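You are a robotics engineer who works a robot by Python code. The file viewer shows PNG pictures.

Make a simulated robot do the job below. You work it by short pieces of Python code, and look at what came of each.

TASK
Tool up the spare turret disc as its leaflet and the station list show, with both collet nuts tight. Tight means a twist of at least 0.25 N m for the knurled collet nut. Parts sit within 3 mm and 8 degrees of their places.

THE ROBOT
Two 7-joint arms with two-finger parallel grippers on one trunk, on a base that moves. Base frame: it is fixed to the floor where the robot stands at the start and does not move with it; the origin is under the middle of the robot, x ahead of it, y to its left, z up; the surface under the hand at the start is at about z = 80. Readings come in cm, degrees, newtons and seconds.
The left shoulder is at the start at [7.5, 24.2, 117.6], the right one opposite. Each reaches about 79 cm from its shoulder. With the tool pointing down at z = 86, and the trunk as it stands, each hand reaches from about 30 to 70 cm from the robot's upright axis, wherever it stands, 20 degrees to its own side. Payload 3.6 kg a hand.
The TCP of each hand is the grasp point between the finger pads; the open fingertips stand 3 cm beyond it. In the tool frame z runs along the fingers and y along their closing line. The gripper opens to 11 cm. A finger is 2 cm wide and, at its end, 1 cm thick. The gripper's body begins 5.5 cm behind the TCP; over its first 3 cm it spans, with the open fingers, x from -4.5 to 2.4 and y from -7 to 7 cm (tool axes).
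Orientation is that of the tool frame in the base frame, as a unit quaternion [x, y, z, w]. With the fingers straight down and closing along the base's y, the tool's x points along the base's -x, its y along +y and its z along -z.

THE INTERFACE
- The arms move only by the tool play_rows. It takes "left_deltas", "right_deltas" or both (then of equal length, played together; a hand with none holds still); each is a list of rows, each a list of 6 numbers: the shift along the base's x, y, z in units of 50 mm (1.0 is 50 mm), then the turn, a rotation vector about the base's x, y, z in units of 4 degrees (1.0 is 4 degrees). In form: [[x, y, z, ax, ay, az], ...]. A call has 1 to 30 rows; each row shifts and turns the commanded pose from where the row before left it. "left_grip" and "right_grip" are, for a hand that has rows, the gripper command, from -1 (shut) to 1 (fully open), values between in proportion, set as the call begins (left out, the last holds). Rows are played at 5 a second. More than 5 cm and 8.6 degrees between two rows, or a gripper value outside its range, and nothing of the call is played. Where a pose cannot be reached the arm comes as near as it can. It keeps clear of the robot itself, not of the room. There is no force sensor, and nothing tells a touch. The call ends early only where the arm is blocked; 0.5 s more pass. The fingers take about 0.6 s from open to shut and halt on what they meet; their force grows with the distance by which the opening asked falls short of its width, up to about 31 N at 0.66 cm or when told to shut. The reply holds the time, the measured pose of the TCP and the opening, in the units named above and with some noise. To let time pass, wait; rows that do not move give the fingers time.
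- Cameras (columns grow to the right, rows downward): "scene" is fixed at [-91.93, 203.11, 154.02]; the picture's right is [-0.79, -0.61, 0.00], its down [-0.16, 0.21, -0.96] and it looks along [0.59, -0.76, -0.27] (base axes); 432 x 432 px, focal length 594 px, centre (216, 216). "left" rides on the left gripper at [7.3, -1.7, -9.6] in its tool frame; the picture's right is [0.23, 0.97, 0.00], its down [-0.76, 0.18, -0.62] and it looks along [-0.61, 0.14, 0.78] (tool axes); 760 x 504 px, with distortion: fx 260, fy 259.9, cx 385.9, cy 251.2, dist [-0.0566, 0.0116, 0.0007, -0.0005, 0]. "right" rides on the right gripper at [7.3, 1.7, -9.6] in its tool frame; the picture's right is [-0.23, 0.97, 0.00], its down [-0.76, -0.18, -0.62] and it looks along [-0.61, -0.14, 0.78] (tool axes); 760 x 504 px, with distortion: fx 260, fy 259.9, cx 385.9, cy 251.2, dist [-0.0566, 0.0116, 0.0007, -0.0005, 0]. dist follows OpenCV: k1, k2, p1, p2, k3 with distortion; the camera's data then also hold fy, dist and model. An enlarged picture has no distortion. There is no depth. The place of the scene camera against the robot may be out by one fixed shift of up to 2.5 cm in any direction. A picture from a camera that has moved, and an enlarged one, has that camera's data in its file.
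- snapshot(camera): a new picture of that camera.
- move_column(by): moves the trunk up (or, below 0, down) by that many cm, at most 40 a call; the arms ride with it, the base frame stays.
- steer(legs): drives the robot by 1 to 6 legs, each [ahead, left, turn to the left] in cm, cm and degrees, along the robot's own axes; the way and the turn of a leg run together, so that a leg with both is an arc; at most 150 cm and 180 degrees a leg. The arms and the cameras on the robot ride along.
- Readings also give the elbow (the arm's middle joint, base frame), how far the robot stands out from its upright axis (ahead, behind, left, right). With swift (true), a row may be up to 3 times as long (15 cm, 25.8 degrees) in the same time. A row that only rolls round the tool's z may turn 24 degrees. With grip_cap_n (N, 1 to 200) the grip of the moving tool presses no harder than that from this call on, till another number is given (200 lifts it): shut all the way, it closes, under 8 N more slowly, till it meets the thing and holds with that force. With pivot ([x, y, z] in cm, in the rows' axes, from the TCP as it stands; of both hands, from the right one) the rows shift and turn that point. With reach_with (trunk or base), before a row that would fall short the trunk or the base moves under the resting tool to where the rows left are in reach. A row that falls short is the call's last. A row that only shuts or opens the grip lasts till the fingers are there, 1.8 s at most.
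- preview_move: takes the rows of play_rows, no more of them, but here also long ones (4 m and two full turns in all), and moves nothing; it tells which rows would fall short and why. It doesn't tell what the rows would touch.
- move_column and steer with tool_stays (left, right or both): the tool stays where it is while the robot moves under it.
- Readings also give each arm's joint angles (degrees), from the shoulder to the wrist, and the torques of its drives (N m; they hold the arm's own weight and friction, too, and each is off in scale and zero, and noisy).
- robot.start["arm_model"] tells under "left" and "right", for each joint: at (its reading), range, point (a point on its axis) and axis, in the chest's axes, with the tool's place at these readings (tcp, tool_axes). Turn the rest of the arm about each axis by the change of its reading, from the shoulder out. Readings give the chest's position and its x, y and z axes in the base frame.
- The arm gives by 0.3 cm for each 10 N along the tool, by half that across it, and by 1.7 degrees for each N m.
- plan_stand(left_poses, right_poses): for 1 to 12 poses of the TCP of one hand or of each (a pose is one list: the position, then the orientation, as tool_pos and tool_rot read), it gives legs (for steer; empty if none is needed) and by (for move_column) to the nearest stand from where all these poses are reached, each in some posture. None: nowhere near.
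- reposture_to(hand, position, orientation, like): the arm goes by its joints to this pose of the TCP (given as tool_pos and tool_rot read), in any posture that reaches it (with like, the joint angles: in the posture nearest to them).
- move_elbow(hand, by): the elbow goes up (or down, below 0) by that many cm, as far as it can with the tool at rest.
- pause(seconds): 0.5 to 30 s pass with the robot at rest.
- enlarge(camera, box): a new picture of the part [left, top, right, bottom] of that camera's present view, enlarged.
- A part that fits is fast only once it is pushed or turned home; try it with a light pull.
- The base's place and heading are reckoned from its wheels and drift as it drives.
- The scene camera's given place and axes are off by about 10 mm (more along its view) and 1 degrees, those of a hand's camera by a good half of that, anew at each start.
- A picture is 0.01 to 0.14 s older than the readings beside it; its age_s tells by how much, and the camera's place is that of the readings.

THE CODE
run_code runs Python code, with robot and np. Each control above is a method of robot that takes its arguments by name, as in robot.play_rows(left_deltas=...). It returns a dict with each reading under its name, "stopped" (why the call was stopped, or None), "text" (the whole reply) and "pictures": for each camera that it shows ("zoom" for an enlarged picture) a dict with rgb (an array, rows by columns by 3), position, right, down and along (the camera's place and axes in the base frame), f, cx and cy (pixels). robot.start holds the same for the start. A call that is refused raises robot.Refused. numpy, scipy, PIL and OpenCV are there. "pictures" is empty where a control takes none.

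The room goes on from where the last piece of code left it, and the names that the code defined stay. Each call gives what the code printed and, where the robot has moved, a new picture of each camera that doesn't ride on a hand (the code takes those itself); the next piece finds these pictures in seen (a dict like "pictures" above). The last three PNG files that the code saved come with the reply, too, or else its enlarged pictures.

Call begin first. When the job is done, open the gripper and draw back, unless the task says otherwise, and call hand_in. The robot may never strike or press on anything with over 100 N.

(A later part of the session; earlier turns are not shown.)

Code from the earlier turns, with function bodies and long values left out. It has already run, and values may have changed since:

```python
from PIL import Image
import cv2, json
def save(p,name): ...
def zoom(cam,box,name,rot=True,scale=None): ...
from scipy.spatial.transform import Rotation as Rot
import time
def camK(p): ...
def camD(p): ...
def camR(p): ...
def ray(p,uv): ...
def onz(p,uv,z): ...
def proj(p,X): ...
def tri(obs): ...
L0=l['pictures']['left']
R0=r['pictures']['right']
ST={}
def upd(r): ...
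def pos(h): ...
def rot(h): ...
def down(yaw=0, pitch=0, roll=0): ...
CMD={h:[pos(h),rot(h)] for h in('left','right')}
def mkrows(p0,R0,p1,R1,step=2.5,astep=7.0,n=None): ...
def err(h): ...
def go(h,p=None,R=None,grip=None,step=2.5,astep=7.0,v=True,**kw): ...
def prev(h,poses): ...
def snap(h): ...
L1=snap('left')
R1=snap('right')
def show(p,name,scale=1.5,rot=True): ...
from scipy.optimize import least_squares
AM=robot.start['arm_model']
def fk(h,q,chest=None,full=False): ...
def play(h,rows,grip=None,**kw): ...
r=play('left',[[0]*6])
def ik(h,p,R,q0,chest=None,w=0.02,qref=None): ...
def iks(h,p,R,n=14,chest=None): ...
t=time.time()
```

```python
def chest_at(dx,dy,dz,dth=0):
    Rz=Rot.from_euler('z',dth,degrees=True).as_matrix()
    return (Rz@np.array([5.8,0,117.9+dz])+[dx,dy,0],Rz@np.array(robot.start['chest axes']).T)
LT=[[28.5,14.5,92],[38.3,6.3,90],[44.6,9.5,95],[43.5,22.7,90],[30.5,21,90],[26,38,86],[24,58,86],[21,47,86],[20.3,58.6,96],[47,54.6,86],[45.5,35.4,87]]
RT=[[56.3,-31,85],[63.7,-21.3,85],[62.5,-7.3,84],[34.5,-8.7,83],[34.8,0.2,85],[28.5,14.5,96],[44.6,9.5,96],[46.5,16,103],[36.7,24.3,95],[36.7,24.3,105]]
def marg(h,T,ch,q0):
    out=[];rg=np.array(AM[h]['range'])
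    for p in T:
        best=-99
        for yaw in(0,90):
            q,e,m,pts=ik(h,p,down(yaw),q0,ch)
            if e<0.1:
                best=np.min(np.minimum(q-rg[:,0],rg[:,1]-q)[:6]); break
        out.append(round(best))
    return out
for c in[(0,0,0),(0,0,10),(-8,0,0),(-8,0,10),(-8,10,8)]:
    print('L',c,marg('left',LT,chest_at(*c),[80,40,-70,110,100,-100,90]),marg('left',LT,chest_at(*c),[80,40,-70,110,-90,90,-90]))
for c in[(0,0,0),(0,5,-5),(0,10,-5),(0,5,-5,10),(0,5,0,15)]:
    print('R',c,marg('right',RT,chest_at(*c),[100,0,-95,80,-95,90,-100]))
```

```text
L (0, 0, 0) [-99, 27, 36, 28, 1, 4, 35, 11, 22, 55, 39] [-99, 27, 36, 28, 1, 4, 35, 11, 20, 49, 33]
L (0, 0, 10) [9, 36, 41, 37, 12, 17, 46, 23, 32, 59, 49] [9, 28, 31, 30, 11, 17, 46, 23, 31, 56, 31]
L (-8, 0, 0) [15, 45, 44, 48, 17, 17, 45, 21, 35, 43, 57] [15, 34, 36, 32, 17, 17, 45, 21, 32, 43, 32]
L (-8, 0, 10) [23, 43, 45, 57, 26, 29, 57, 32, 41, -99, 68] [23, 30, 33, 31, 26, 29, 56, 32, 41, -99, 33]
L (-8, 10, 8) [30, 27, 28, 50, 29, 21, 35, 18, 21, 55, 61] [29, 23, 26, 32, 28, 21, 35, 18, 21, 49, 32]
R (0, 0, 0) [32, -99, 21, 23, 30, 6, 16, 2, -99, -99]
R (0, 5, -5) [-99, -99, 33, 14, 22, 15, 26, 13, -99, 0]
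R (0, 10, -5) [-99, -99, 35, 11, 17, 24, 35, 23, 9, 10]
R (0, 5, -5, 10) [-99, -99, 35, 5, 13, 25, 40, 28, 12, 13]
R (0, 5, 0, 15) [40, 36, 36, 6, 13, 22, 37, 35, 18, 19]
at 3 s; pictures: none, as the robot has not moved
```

```python
def sync():
    for h in('left','right'): CMD[h]=[pos(h),rot(h)]
r=upd(robot.steer(legs=[[-7,0,0]])); print(r['stopped'],ST['robot x, y, heading'])
r=upd(robot.move_column(by=6)); print(r['text']); sync()
def repost(h,p,R,like=None):
    a=dict(hand=h,position=list(map(float,p)),orientation=list(map(float,R.as_quat())))
    if like is not None: a['like']=list(map(float,like))
    r=upd(robot.reposture_to(**a)); 
    extra=[t for t in r['text'].split('\n') if t.split(':')[0] not in r and 'joints allow' not in t]
    print(r['stopped'],extra,pos(h),ST[h+'_joint angles']); CMD[h]=[pos(h),rot(h)]; return r
for q,m,pts in iks('left',[33,33,108],down(0)): print('  ',q.round(0),round(m),'elbow',pts[3],'wrist',pts[5])
print(ik('left',[33,33,108],down(0),ST['left_joint angles'])[:3])
```

```text
None [-7.2, 0.14, -0.1]
time_s: 5.5
left_tool_pos: [32.02, 39.22, 122.9]
left_tool_rot: [0.0, 0.999, 0.001, -0.034]
left_width: 11.02
left_joint angles: [161.1, 63.2, -138.3, 103.3, 162.9, -125.3, 74.6]
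left_joint torques: [7.82, -7.37, 6.92, -1.57, 0.24, 0.0, -0.06]
left_elbow: [7.27, 51.29, 137.13]
right_tool_pos: [25.89, -1.84, 120.95]
right_tool_rot: [0.003, 0.991, 0.0, -0.131]
right_width: 10.98
right_joint angles: [121.5, 16.7, -89.3, 102.6, -87.3, 114.2, -130.3]
right_joint torques: [12.63, 1.49, 6.69, -2.21, 0.37, 0.09, -0.11]
right_elbow: [26.16, -30.55, 136.92]
trunk travel left (down, up): [-35.3, 41.0]
robot x, y, heading: [-7.15, 0.15, -0.1]
stands out: [45.9, 30.4, 58.7, 35.4]
chest position: [-3.14, 0.01, 123.93]
chest axes: [[0.9944, -0.0005, -0.1055], [0.0004, 1.0, -0.0003], [0.1055, 0.0003, 0.9944]]
   [  98.   71.  -86.  119.  132. -116.   88.] 25 elbow [ 11.87  52.62 124.4 ] wrist [ 33.  33. 127.]
   [ 119.   70. -111.  119. -116.  106. -165.] 7 elbow [ 11.57  52.44 128.04] wrist [ 32.99  33.   127.  ]
   [  63.   64.  -44.  119. -151.  143.  172.] 0 elbow [ 12.89  51.35 117.16] wrist [ 32.99  33.   127.  ]
(array([ 105.79,   70.64,  -95.04,  119.15,  131.63, -112.44,   85.28]), np.float64(1.67413789887243e-14), np.float64(24.85186107143761))
at 6 s; pictures: scene
```

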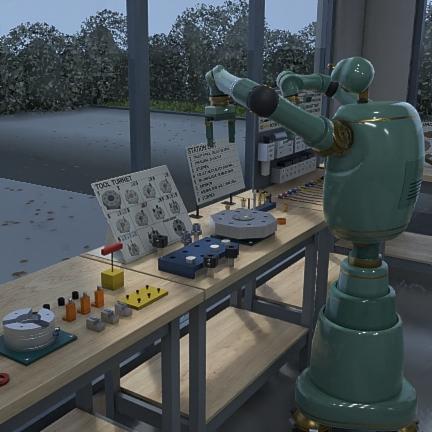

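```python
go('right',[32,-25,112],down(0,0))
go('left',[33,33,110],down(0,0)); print(ST['left_joint angles'])
CAL={'left':[],'right':[]}
def still(h,n=1):
    ps=[];qs=[]
    for i in range(n):
        play(h,[[0]*6]); ps.append(pos(h)); qs.append(ST[h+'_tool_rot'])
    return np.array(ps),np.array(qs)
print(still('left',4))
for i in range(3):
    p=snap('left'); print(p['position'],np.array(p['along']).tolist())
poses=[([36,16,104],down(0,0)),([36,16,100],down(0,25)),([38,20,100],down(-45,10)),([38,18,100],down(-90,10)),([38,14,101],down(-135,10)),([38,14,101],down(-180,0)),([38,14,101],down(-225,0))]
prev('left',poses)
```

```text
right at [ 31.76 -25.06 112.24] err [-0.24 -0.06  0.24] [-0.11  0.11  0.11] w 10.98 t 8.8
left at [ 33.17  33.03 110.36] err [0.17 0.03 0.36] [-0.11 -0.34 -0.  ] w 11.02 t 11.1
[134.0, 67.1, -124.0, 118.3, 134.6, -102.2, 78.2]
(array([[ 33.17,  33.03, 110.36],
       [ 33.17,  33.03, 110.36],
       [ 33.17,  33.03, 110.36],
       [ 33.17,  33.02, 110.36]]), array([[ 0.,  1., -0.,  0.],
       [ 0.,  1., -0.,  0.],
       [ 0.,  1., -0.,  0.],
       [ 0.,  1., -0.,  0.]]))
[ 25.56  31.59 119.89] [0.6093, 0.1412, -0.7802]
[ 25.56  31.59 119.89] [0.6093, 0.1412, -0.7802]
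[ 25.56  31.59 119.89] [0.6093, 0.1412, -0.7802]
every row is in reach
at 12 s; pictures: scene
```

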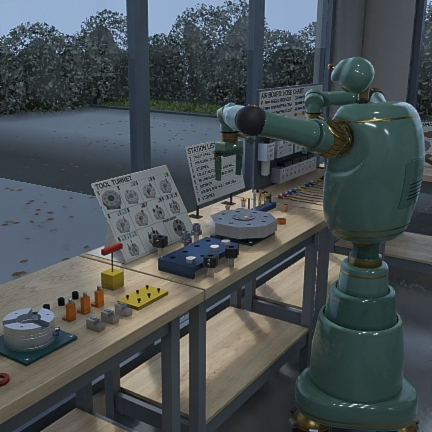

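```python
np.set_printoptions(precision=3,suppress=True,linewidth=160)
def relcam(p):
    return p['tR'].inv().apply(np.array(p['position'])-p['tp']), (p['tR'].inv()*Rot.from_matrix(camR(p))).as_rotvec(degrees=True)
CAL['left'].append(snap('left')); print(relcam(CAL['left'][-1]))
for p,R in poses:
    r=go('left',p,R)
    if r.get('short'): break
    play('left',[[0]*6]*2)
    CAL['left'].append(snap('left')); print('    ',relcam(CAL['left'][-1]),ST['left_joint angles'],ST['robot x, y, heading'],ST['chest position'])
def sheet(ps,name,cols=2,s=1.0):
    ims=[cv2.resize(np.asarray(p['rgb']).astype(np.uint8),None,fx=s,fy=s,interpolation=cv2.INTER_AREA) for p in ps]
    while len(ims)%cols: ims.append(ims[0]*0)
    Image.fromarray(np.vstack([np.hstack(ims[i:i+cols]) for i in range(0,len(ims),cols)])).save(name)
sheet(CAL['left'][:4],'a.png'); sheet(CAL['left'][4:],'b.png')
```

```text
(array([ 7.572, -1.449, -9.557]), array([-32.544, -25.698,  73.799]))
left at [ 35.6   16.08 104.24] err [-0.4   0.08  0.24] [ 0.    -0.229 -0.   ] w 11.02 t 14.4
     (array([ 7.262, -1.699, -9.7  ]), array([-32.485, -25.579,  73.726])) [118.8, 36.7, -118.7, 113.9, 124.9, -82.5, 94.4] [-7.15, 0.14, -0.1] [-3.34, -0.05, 123.9]
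left at [ 35.62  16.03 100.32] err [-0.38  0.03  0.32] [-0.249 -0.042 -0.062] w 11.02 t 16.1
     (array([ 7.311, -1.664, -9.528]), array([-32.746, -25.809,  73.692])) [109.0, 28.7, -120.1, 91.6, 152.2, -97.0, 80.7] [-7.15, 0.14, -0.1] [-3.34, -0.04, 123.9]
left at [ 37.78  20.   100.37] err [-0.22 -0.    0.37] [-0.042 -0.301  0.036] w 11.02 t 18.5
     (array([ 7.386, -1.678, -9.622]), array([-32.345, -25.787,  73.803])) [105.9, 37.6, -111.4, 102.7, 128.0, -99.6, 48.2] [-7.15, 0.14, -0.1] [-3.34, -0.04, 123.9]
left at [ 37.81  17.89 100.28] err [-0.19 -0.11  0.28] [-0.183 -0.074 -0.088] w 11.02 t 20.9
     (array([ 7.419, -1.825, -9.816]), array([-32.355, -25.938,  73.541])) [101.1, 36.1, -104.7, 107.1, 120.3, -105.1, 14.0] [-7.15, 0.14, -0.1] [-3.34, -0.04, 123.9]
left at [ 37.85  14.04 101.22] err [-0.15  0.04  0.22] [-0.244  0.217 -0.16 ] w 11.02 t 23.2
     (array([ 7.24 , -1.838, -9.662]), array([-32.492, -25.822,  73.694])) [96.0, 33.7, -96.8, 110.5, 113.9, -107.8, -23.1] [-7.15, 0.14, -0.1] [-3.34, -0.04, 123.9]
left at [ 37.86  14.01 101.25] err [-0.14  0.01  0.25] [-0.458  0.229  0.   ] w 11.02 t 25.4
     (array([ 7.129, -1.744, -9.539]), array([-32.402, -25.823,  73.907])) [88.5, 36.3, -86.7, 106.6, 119.6, -110.0, -74.1] [-7.15, 0.14, -0.1] [-3.34, -0.05, 123.9]
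left at [ 37.77  13.98 101.38] err [-0.23 -0.02  0.38] [0.088 0.212 0.078] w 11.02 t 27.7
     (array([ 7.112, -1.749, -9.739]), array([-32.374, -25.874,  73.785])) [83.5, 35.5, -80.3, 106.7, 120.3, -117.2, -115.8] [-7.15, 0.14, -0.1] [-3.34, -0.04, 123.9]
at 28 s; pictures: scene, a.png, b.png
```

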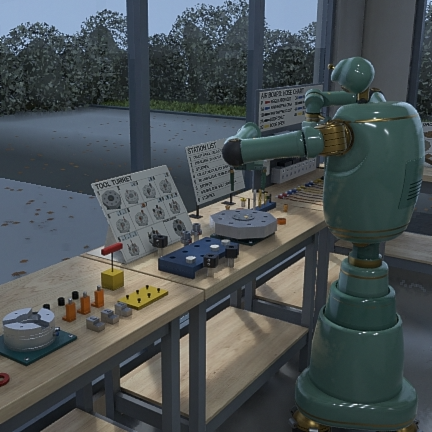

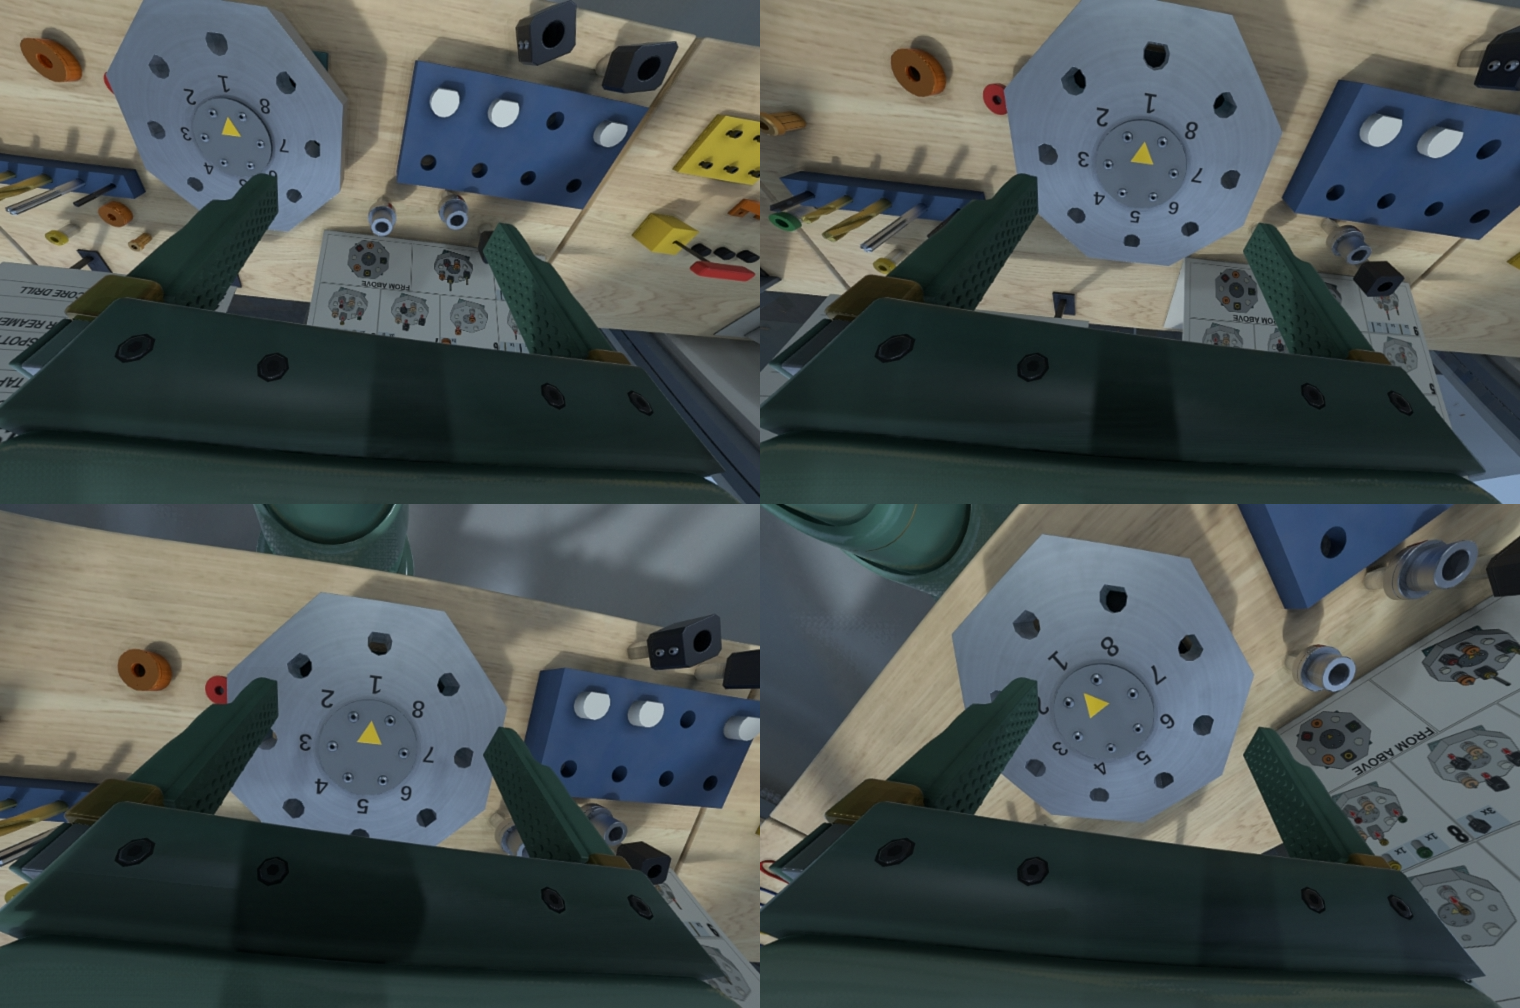

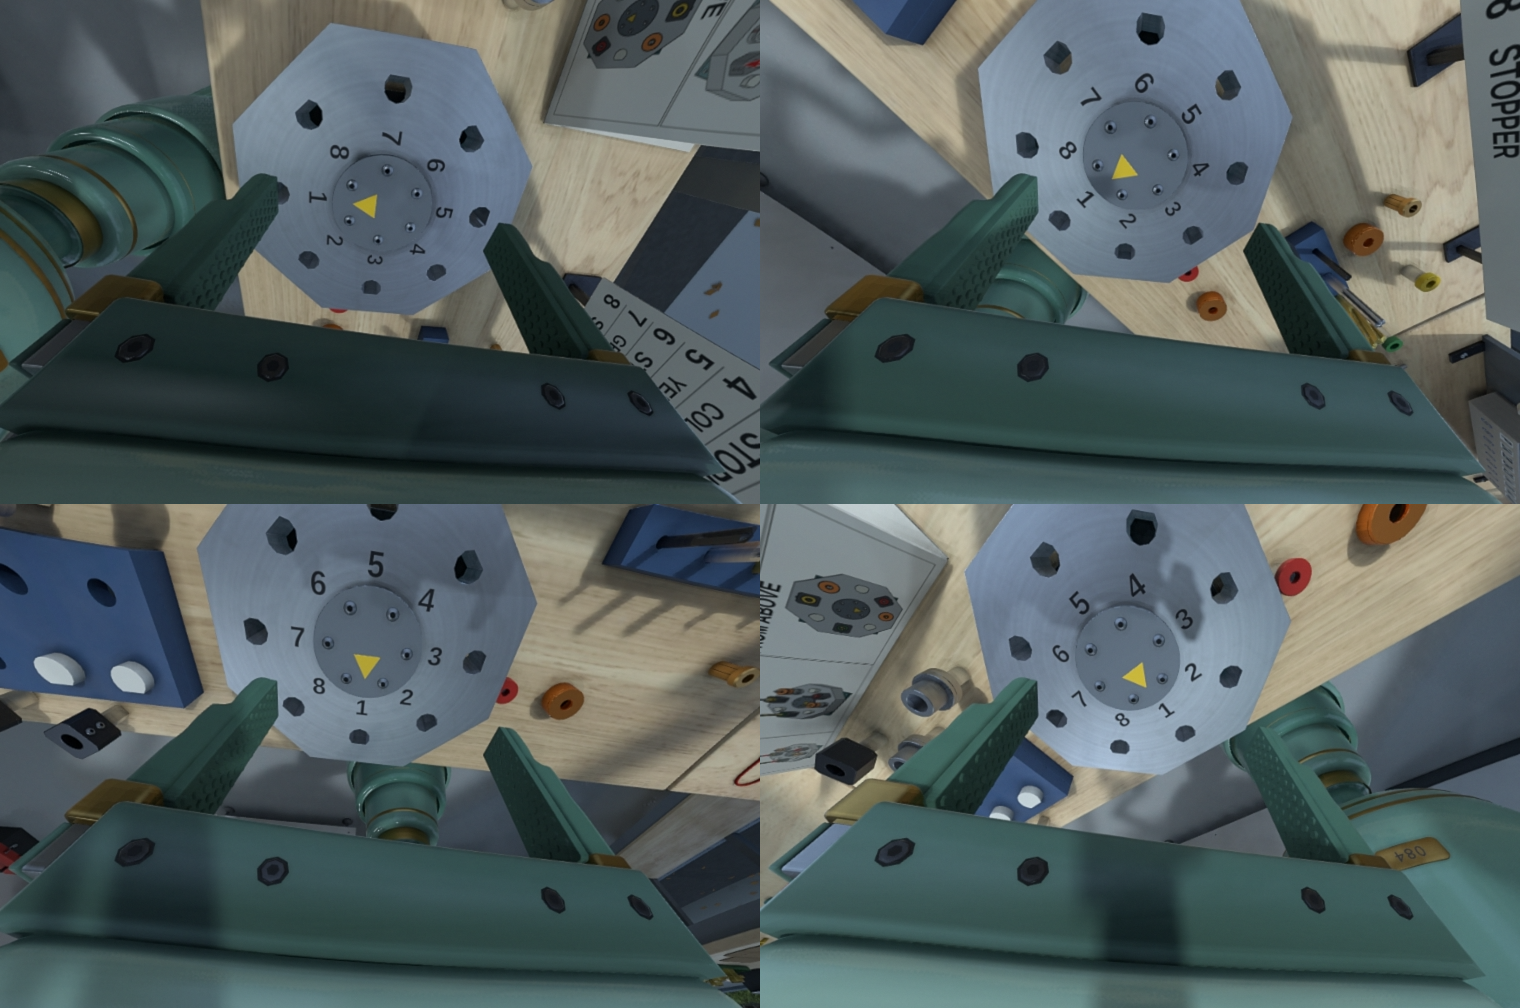

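```python
cmds=[([33,33,110],down(0))]+poses
for p,(cp,cR) in zip(CAL['left'],cmds):
    print(cR.inv().apply(np.array(p['position'])-cp),(cR.inv()*Rot.from_matrix(camR(p))).as_rotvec(degrees=True), ' cam-based tcp err',np.array(p['position'])-cR.apply([7.3,-1.7,-9.6])-cp,' reading err',p['tp']-cp)
```

```text
[ 7.44 -1.41 -9.89] [-32.6   -25.959  73.713]  cam-based tcp err [-0.14  0.29  0.29]  reading err [0.17 0.02 0.36]
[ 7.77 -1.63 -9.86] [-32.617 -25.935  73.613]  cam-based tcp err [-0.47  0.07  0.26]  reading err [-0.45  0.05  0.2 ]
[ 7.784 -1.61  -9.666] [-32.581 -26.021  73.779]  cam-based tcp err [-0.411  0.09   0.264]  reading err [-0.36  0.    0.32]
[ 7.627 -1.895 -9.947] [-32.731 -25.72   73.661]  cam-based tcp err [-0.323  0.047  0.398]  reading err [-0.21  0.    0.39]
[  7.512  -2.    -10.008] [-32.677 -25.956  73.627]  cam-based tcp err [-0.3    0.138  0.438]  reading err [-0.14  0.02  0.23]
[ 7.256 -1.987 -9.839] [-32.735 -26.089  73.674]  cam-based tcp err [-0.263  0.143  0.228]  reading err [-0.16  0.05  0.21]
[ 7.02 -1.84 -9.74] [-32.881 -25.722  73.734]  cam-based tcp err [-0.28  0.14  0.14]  reading err [-0.14  0.01  0.24]
[ 7.078 -1.52  -9.93 ] [-32.584 -26.004  73.788]  cam-based tcp err [-0.284  0.03   0.33 ]  reading err [-0.22 -0.12  0.22]
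at 28 s; pictures: none, as the robot has not moved
```

```python
def ortho(p,c,half,z,res=0.02,yaw=0):
    # picture: up = +x (turned by yaw), left = +y
    n=int(round(2*half/res)); g=(np.arange(n)-(n-1)/2)*res
    A,B=np.meshgrid(-g,-g,indexing='ij'); cs,sn=np.cos(np.radians(yaw)),np.sin(np.radians(yaw))
    X=np.stack([c[0]+cs*A-sn*B,c[1]+sn*A+cs*B,np.full_like(A,z)],-1).reshape(-1,3)
    uv=proj(p,X).reshape(n,n,2).astype(np.float32)
    return cv2.remap(np.asarray(p['rgb']).astype(np.uint8),uv[...,0],uv[...,1],cv2.INTER_CUBIC)
def tile(ims,name,cols=2):
    ims=list(ims)
    while len(ims)%cols: ims.append(ims[0]*0)
    Image.fromarray(np.vstack([np.hstack(ims[i:i+cols]) for i in range(0,len(ims),cols)])).save(name)
tile([ortho(p,(37.5,15.5),15,87.7,0.075) for p in CAL['left']],'a.png',4)
Image.fromarray(ortho(CAL['left'][4],(37.5,15.5),15,87.7,0.03)).save('b.png')
```

```text
at 28 s; pictures: a.png, b.png
```

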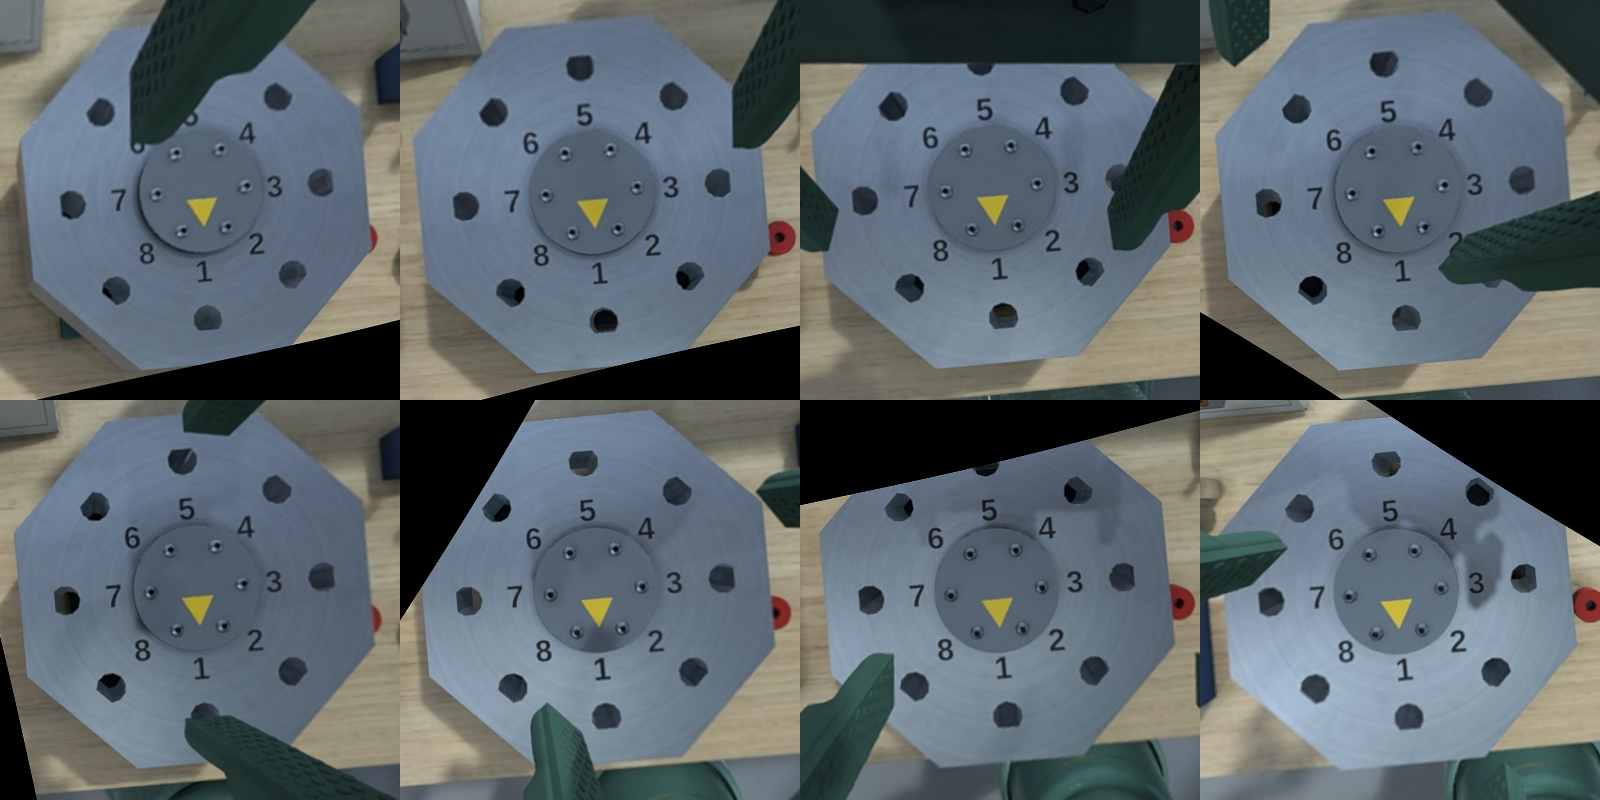

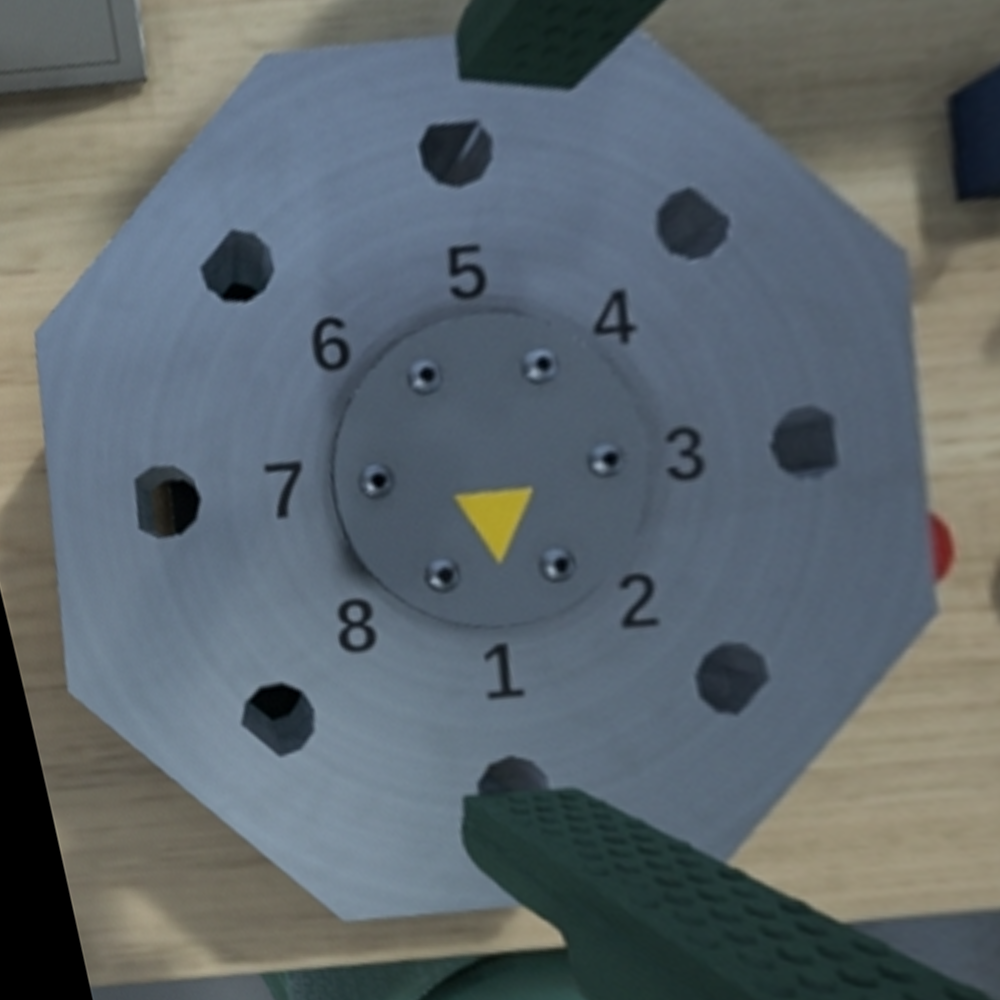

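```python
def zat(h,X,halfw,pic=None):
    # enlarged picture around world point X; halfw in raw pixels
    p=pic if pic is not None else snap(h)
    u,v=proj(p,X); hh=halfw*(504/760 if h!='scene' else 1)
    W,H=(760,504) if h!='scene' else (432,432)
    u=np.clip(u,halfw,W-halfw); v=np.clip(v,hh,H-hh)
    z=dict(robot.enlarge(camera=h,box=[int(u-halfw),int(v-hh),int(u+halfw),int(v+hh)])['pictures']['zoom'])
    z['hand']=h
    if h!='scene': z['tp']=pos(h); z['tR']=rot(h)
    return z
z=zat('left',[45.5,9.8,87.7],63); print({k:v for k,v in z.items() if k!='rgb'})
Image.fromarray(ortho(z,(45.6,9.8),2,87.7,0.005,yaw=-40)).save('a.png')
z=zat('left',[39.1,6.4,87.7],63)
Image.fromarray(ortho(z,(39.1,6.4),2,87.7,0.005,yaw=-85)).save('b.png')
```

```text
{'position': array([ 44.08,  10.07, 110.93]), 'right': array([-0.529, -0.849, -0.001]), 'down': array([-0.662,  0.412,  0.626]), 'along': array([-0.53 ,  0.332, -0.78 ]), 'f': 1420.5, 'cx': 424.8, 'cy': 1446.1, 'age_s': 0.033, 'hand': 'left', 'tp': array([ 37.78,  13.88, 101.22]), 'tR': Rotation.from_matrix(array([[ 0.707, -0.707, -0.004],
                            [-0.707, -0.707,  0.002],
                            [-0.004,  0.002, -1.   ]]))}
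at 28 s; pictures: a.png, b.png
```

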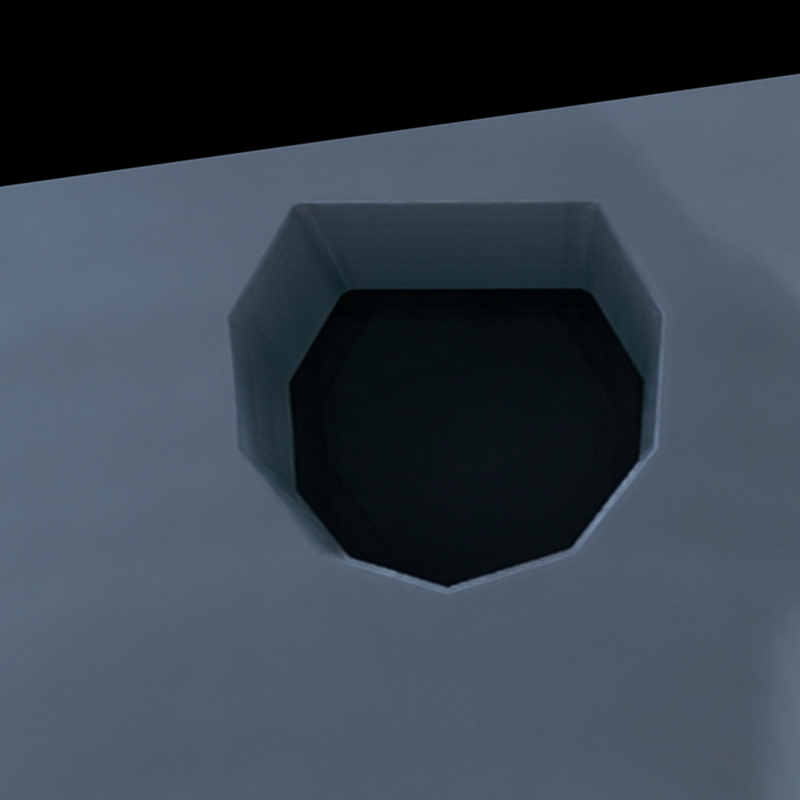

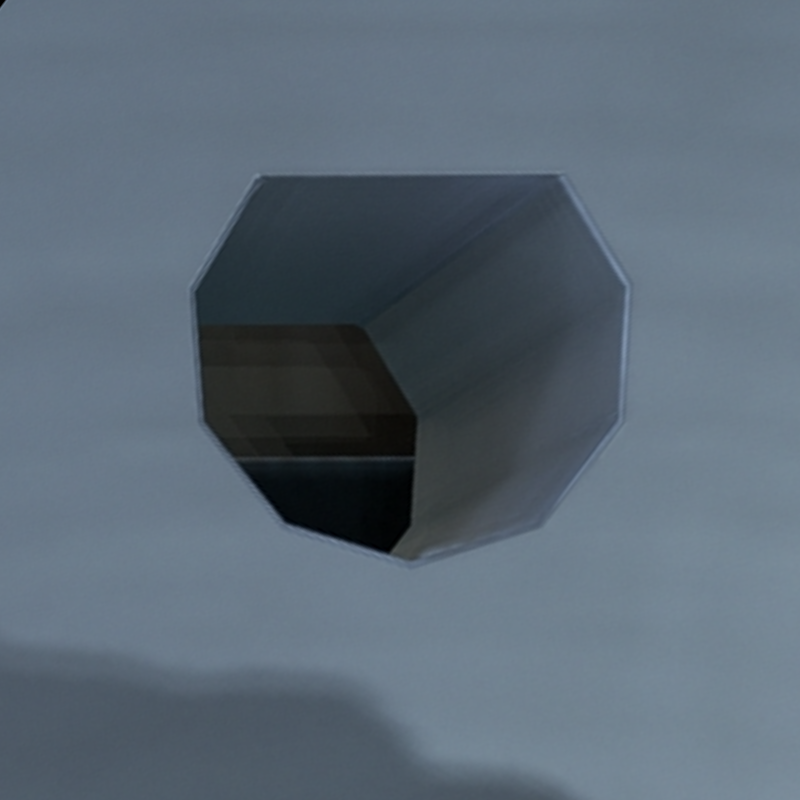

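```python
from scipy.ndimage import map_coordinates, gaussian_filter1d
def ez(a): return np.array([np.cos(np.radians(a)),np.sin(np.radians(a)),0.])
HA=np.array([42.3,76.7,111.1,145.6,180,214.4,248.9,283.3,317.7])
def stang(D,k): return D[3]+180+45*(k-1)
def hole(D,k): return np.array(D[:3])+D[4]*ez(stang(D,k))
def polyedges(V,fr):
    P=[];T=[]
    for i in range(len(V)):
        a,b=V[i],V[(i+1)%len(V)]
        for f in fr: P.append(a+(b-a)*f); T.append((b-a)/np.linalg.norm(b-a))
    return P,T
def discmodel(D,holes=range(1,9),outer=True):
    P=[];T=[];I=[]
    for k in holes:
        V=[hole(D,k)+D[6]*ez(stang(D,k)+a) for a in HA]
        p,t=polyedges(V,(0.3,0.7)); P+=p;T+=t;I+=[k]*len(p)
    if outer:
        V=[np.array(D[:3])+D[5]/np.cos(np.pi/8)*ez(D[3]+22.5+45*k) for k in range(8)]
        p,t=polyedges(V,np.linspace(.1,.9,9)); P+=p;T+=t;I+=[0]*len(p)
    return np.array(P),np.array(T),np.array(I)
def setpose(p,t,R):
    q=dict(p); q['position']=np.array(t); M=R.as_matrix(); q['right'],q['down'],q['along']=M.T; return q
def getR(p): return Rot.from_matrix(camR(p))
def pert(p,x):  # x in camera axes: cm, degrees
    R=getR(p); return setpose(p,np.array(p['position'])+R.apply(x[:3]),R*Rot.from_rotvec(x[3:],degrees=True))
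def edges(p,P,T,rng=3.0,pol=None,minc=8,gmask=True,chan=None):
    # search along image normals; returns found pixel, normal, ok.  n points to the left of the tangent (inside of a ccw loop)
    img=np.asarray(p['rgb']).astype(np.float32); g=img.mean(2) if chan is None else img@np.array(chan,np.float32)
    uv=proj(p,P).reshape(-1,2); t=proj(p,P+0.01*T).reshape(-1,2)-uv; t/=np.linalg.norm(t,axis=1)[:,None]
    n=np.c_[t[:,1],-t[:,0]]
    s=np.arange(-rng-2,rng+2.01,0.25); prof=0
    for o in(-0.7,0,0.7):
        xy=uv[:,None]+s[None,:,None]*n[:,None]+o*t[:,None]
        prof=prof+map_coordinates(g,[xy[...,1],xy[...,0]],order=1,mode='nearest')/3
    d=gaussian_filter1d(prof,3,axis=1,order=1)*4
    sc=np.abs(d) if pol is None else np.where(np.array(pol)[:,None]==0,np.abs(d),d*np.array(pol)[:,None])
    sc[:,:8]=-1; sc[:,-8:]=-1
    j=sc.argmax(1); i=np.arange(len(P)); a,b,c=sc[i,j-1],sc[i,j],sc[i,np.minimum(j+1,len(s)-1)]
    off=s[j]+0.25*np.clip(0.5*(a-c)/(a-2*b+c-1e-9),-1,1)
    H,W=g.shape
    ok=(b>minc/2.5)&(j>8)&(j<len(s)-9)&(uv[:,0]>rng+3)&(uv[:,0]<W-rng-3)&(uv[:,1]>rng+3)&(uv[:,1]<H-rng-3)&((P-p['position'])@np.array(p['along'])>2)
    if gmask:
        bl=cv2.GaussianBlur(img,(0,0),1.5); gm=((bl[...,1]>bl[...,2]+1)&(bl[...,1]>bl[...,0]*1.25)&(bl[...,1]>28)).astype(np.uint8)
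        gm=cv2.morphologyEx(gm,cv2.MORPH_OPEN,np.ones((7,7))); gm=cv2.dilate(gm,np.ones((9,9)))
        ok&=map_coordinates(gm,[uv[:,1],uv[:,0]],order=0,mode='nearest')==0
    return uv+off[:,None]*n,n,ok
def tricen(p):
    im=np.asarray(p['rgb']).astype(float); u,v=proj(p,[36.6,15.5,88.1])
    m=((im[...,0]>im[...,2]*1.8)&(im[...,1]>im[...,2]*1.6)&(im[...,0]>90)); yy,xx=np.nonzero(m); k=(xx-u)**2+(yy-v)**2<(28*p['f']/260)**2
    return np.array([xx[k].mean(),yy[k].mean()])
V=CAL['left']; tc=[tricen(p) for p in V]
f=lambda x:np.r_[np.concatenate([proj(pert(p,x[:6]),x[6:9])-t for p,t in zip(V,tc)]),x[:3]/0.5,x[3:6]/0.5]
s=least_squares(f,np.r_[np.zeros(6),36.6,15.5,88.1]); print(s.x,s.fun)
he0=s.x[:6]
tile([ortho(pert(p,he0),(38.2,15.7),15,s.x[8]-0.4,0.075) for p in V],'a.png',4)
```

```text
[-0.151 -0.187  0.792 -0.035 -0.079  0.047 36.837 15.763 88.062] [ 0.059 -0.048 -0.735  0.303 -0.629 -0.557  1.122  0.024 -0.293  0.119  0.212 -0.553 -0.34   0.119  0.498  0.546 -0.302 -0.373  1.585 -0.071 -0.158  0.094]
at 28 s; pictures: a.png
```

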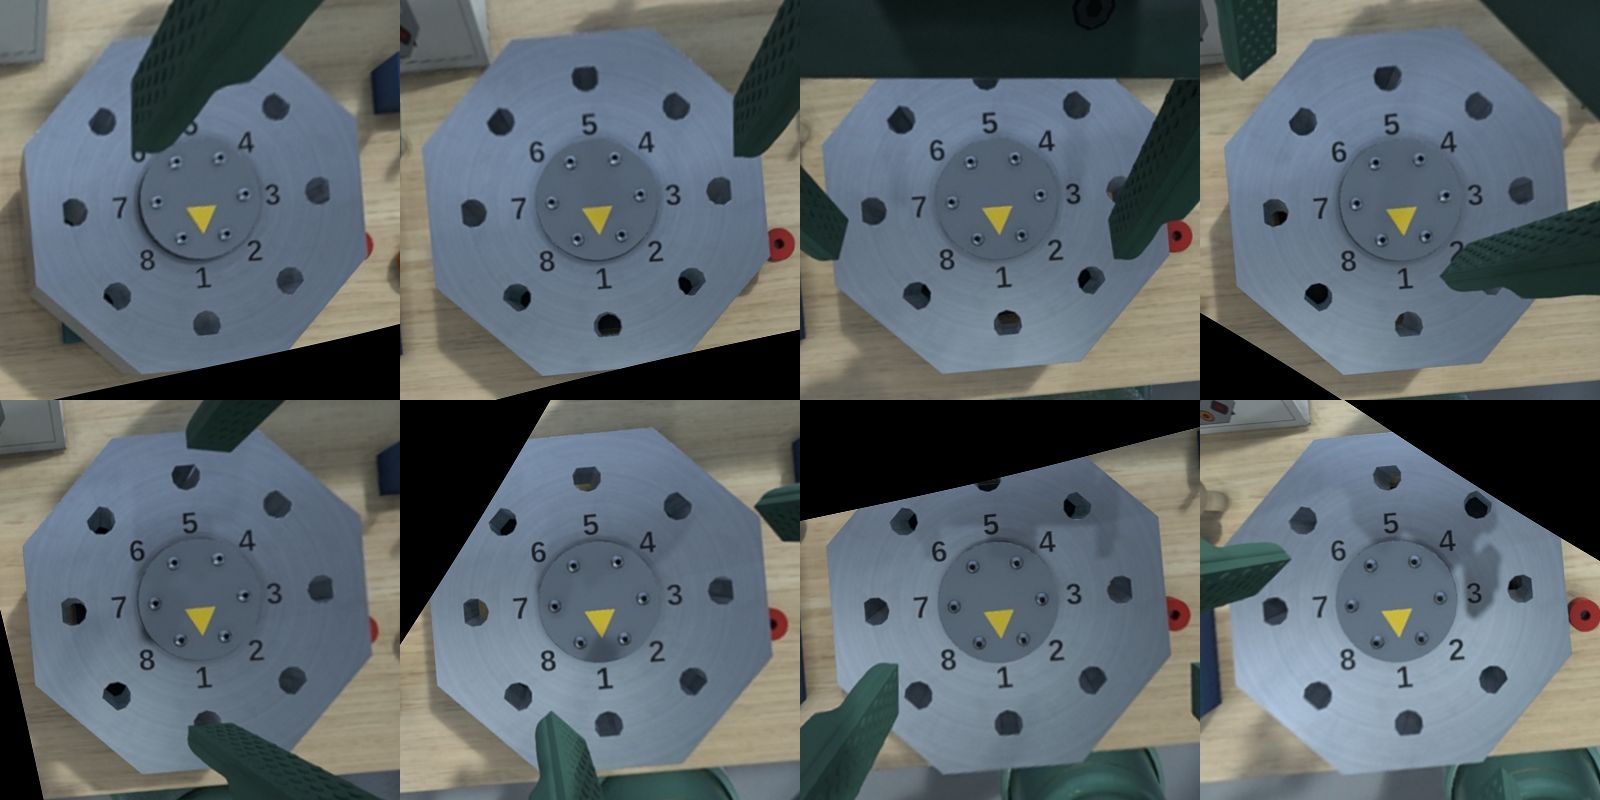

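```python
def ba(V,D,he,rngs=(5,3,2,2),sp=0.08,sr=0.15,fixshape=False,X=None):
    n=len(V); X=np.zeros((n,6)) if X is None else X; D=np.array(D,float); he=np.array(he,float)
    for rg in rngs:
        P,T,I=discmodel(D); obs=[edges(pert(pert(p,he),x),P,T,rg*(p['f']/260)**.7,pol=np.where(I>0,-1,0)) for p,x in zip(V,X)]
        D0=D.copy()
        def f(v):
            Dv=v[:7]; h=v[7:13]; Pm=discmodel(Dv)[0]; res=[]
            for i,(p,(uv,nn,ok)) in enumerate(zip(V,obs)):
                x=v[13+6*i:19+6*i]; e=((proj(pert(pert(p,h),x),Pm[ok])-uv[ok])*nn[ok]).sum(1)/(0.3*(p['f']/260)**.7)
                res.append(np.sign(e)*np.sqrt(np.log1p(e*e/2)*2)); res.append(np.r_[x[:3]/sp,x[3:]/sr])
            res.append(h/1.0)
            if fixshape: res.append((Dv[4:]-D0[4:])*1e3)
            return np.concatenate(res)
        s=least_squares(f,np.r_[D,he,X.ravel()],max_nfev=12,x_scale='jac'); D=s.x[:7]; he=s.x[7:13]; X=s.x[13:].reshape(n,6)
        print(rg,D,he,'rms',np.sqrt(np.mean(s.fun**2)),[int(o[2].sum()) for o in obs])
    sd=np.sqrt(np.diag(np.linalg.inv(s.jac.T@s.jac))); print('sd',sd[:13])
    return D,he,X
t=time.time()
D,heL,XL=ba(V,[38.2,15.78,87.66,5.3,9.25,12.7,1.08],he0); print(XL,time.time()-t)
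for p,x,(cp,cR) in zip(V,XL,cmds):
    q=pert(pert(p,heL),x); print(cR.inv().apply(np.array(q['position'])-cp),(cR.inv()*getR(q)).as_rotvec(degrees=True),'|',p['tR'].inv().apply(np.array(q['position'])-p['tp']),(p['tR'].inv()*getR(q)).as_rotvec(degrees=True))
```

```text
5 [38.072 15.878 87.565  4.954  9.242 12.513  1.054] [-0.087 -0.069  1.143  0.458 -0.359  0.07 ] rms 0.6962182143146967 [174, 195, 168, 185, 194, 193, 173, 190]
3 [38.066 15.879 87.517  4.901  9.238 12.507  1.057] [-0.087 -0.1    1.192  0.446 -0.383  0.117] rms 0.552119705840285 [173, 198, 166, 187, 197, 192, 176, 194]
2 [38.066 15.88  87.52   4.89   9.238 12.507  1.057] [-0.086 -0.099  1.189  0.445 -0.388  0.127] rms 0.5228185806964687 [175, 198, 167, 187, 195, 192, 176, 193]
2 [38.066 15.88  87.52   4.89   9.238 12.507  1.057] [-0.086 -0.099  1.189  0.445 -0.388  0.127] rms 0.5228534501800383 [175, 198, 167, 187, 195, 192, 176, 193]
sd [0.035 0.033 0.227 0.256 0.044 0.059 0.005 0.044 0.124 0.209 0.058 0.145 0.221]
[[-0.009  0.065 -0.01   0.07  -0.032 -0.065]
 [-0.05  -0.093  0.033 -0.109  0.03   0.087]
 [ 0.017  0.011 -0.043  0.084 -0.054  0.012]
 [ 0.045 -0.014  0.006  0.006  0.042 -0.045]
 [-0.043  0.009  0.092 -0.009 -0.054  0.043]
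 [ 0.039 -0.051 -0.013 -0.003 -0.076 -0.031]
 [-0.051  0.046 -0.11   0.016  0.094 -0.016]
 [ 0.051  0.026  0.052 -0.045  0.043  0.019]] 25.516216278076172
[ 6.725 -1.341 -8.949] [-31.925 -25.949  73.995] | [ 6.861 -1.378 -8.613] [-31.868 -25.688  74.08 ]
[ 7.141 -1.623 -8.787] [-32.175 -25.959  73.991] | [ 6.64  -1.691 -8.624] [-32.042 -25.603  74.103]
[ 7.136 -1.532 -8.718] [-31.902 -26.002  74.145] | [ 6.664 -1.581 -8.579] [-32.067 -25.79   74.057]
[ 6.977 -1.782 -8.943] [-32.161 -25.687  73.928] | [ 6.739 -1.571 -8.615] [-31.775 -25.753  74.069]
[ 6.77  -1.959 -8.952] [-32.085 -25.993  74.008] | [ 6.68  -1.788 -8.759] [-31.764 -25.977  73.92 ]
[ 6.64  -1.892 -8.83 ] [-32.103 -26.156  73.993] | [ 6.629 -1.744 -8.649] [-31.86 -25.89  74.01]
[ 6.371 -1.823 -8.865] [-32.343 -25.632  74.012] | [ 6.483 -1.735 -8.662] [-31.865 -25.733  74.186]
[ 6.368 -1.393 -8.916] [-32.077 -25.988  74.108] | [ 6.406 -1.624 -8.722] [-31.866 -25.858  74.104]
at 28 s; pictures: none, as the robot has not moved
```

```python
HE={'left':heL.copy(),'right':np.zeros(6)}
go('left',[36,16,104],down(0),astep=8)
FT={'left':[]}
for g in(1,0,-0.6):
    play('left',[[0]*6]*4,grip=g); w=ST['left_width']; print(w)
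    z=dict(robot.enlarge(camera='left',box=[240,150,540,330] if g==1 else ([300,160,470,270] if g==0 else [330,165,440,238]))['pictures']['zoom']); z['w']=w; z['tp']=pos('left'); z['tR']=rot('left')
    FT['left'].append(z); print({k:v for k,v in z.items() if k!='rgb'})
for z,n in zip(FT['left'],'abc'): show(z,n+'.png',2,rot=False)
```

```text
STOPPED None
left at [ 36.36  15.22 103.17] err [0. 0. 0.] [0. 0. 0.] w 11.02 t 30.7
11.02
{'position': array([ 32.8 ,   8.74, 112.77]), 'right': array([-0.875,  0.483, -0.001]), 'down': array([0.377, 0.683, 0.626]), 'along': array([ 0.303,  0.548, -0.779]), 'f': 641.2, 'cx': 368.7, 'cy': 281.1, 'age_s': 0.038, 'w': 11.02, 'tp': array([ 36.36,  15.23, 103.16]), 'tR': Rotation.from_matrix(array([[-0.672, -0.741,  0.003],
                            [-0.741,  0.672,  0.003],
                            [-0.004,  0.   , -1.   ]]))}
5.55
{'position': array([ 32.85,   8.71, 112.8 ]), 'right': array([-0.875,  0.483, -0.   ]), 'down': array([0.377, 0.683, 0.626]), 'along': array([ 0.303,  0.548, -0.78 ]), 'f': 1147.0, 'cx': 383.7, 'cy': 414.5, 'age_s': 0.04, 'w': 5.55, 'tp': array([ 36.41,  15.2 , 103.2 ]), 'tR': Rotation.from_matrix(array([[-0.672, -0.741,  0.   ],
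                            [-0.741,  0.672,  0.004],
                            [-0.003,  0.003, -1.   ]]))}
2.23
{'position': array([ 32.76,   8.72, 112.76]), 'right': array([-0.875,  0.483,  0.   ]), 'down': array([0.377, 0.682, 0.626]), 'along': array([ 0.303,  0.548, -0.78 ]), 'f': 1775.2, 'cx': 385.9, 'cy': 594.6, 'age_s': 0.042, 'w': 2.23, 'tp': array([ 36.32,  15.21, 103.16]), 'tR': Rotation.from_matrix(array([[-0.672, -0.741,  0.   ],
                            [-0.741,  0.672,  0.004],
                            [-0.003,  0.003, -1.   ]]))}
at 34 s; pictures: scene, a.png, b.png, c.png
```

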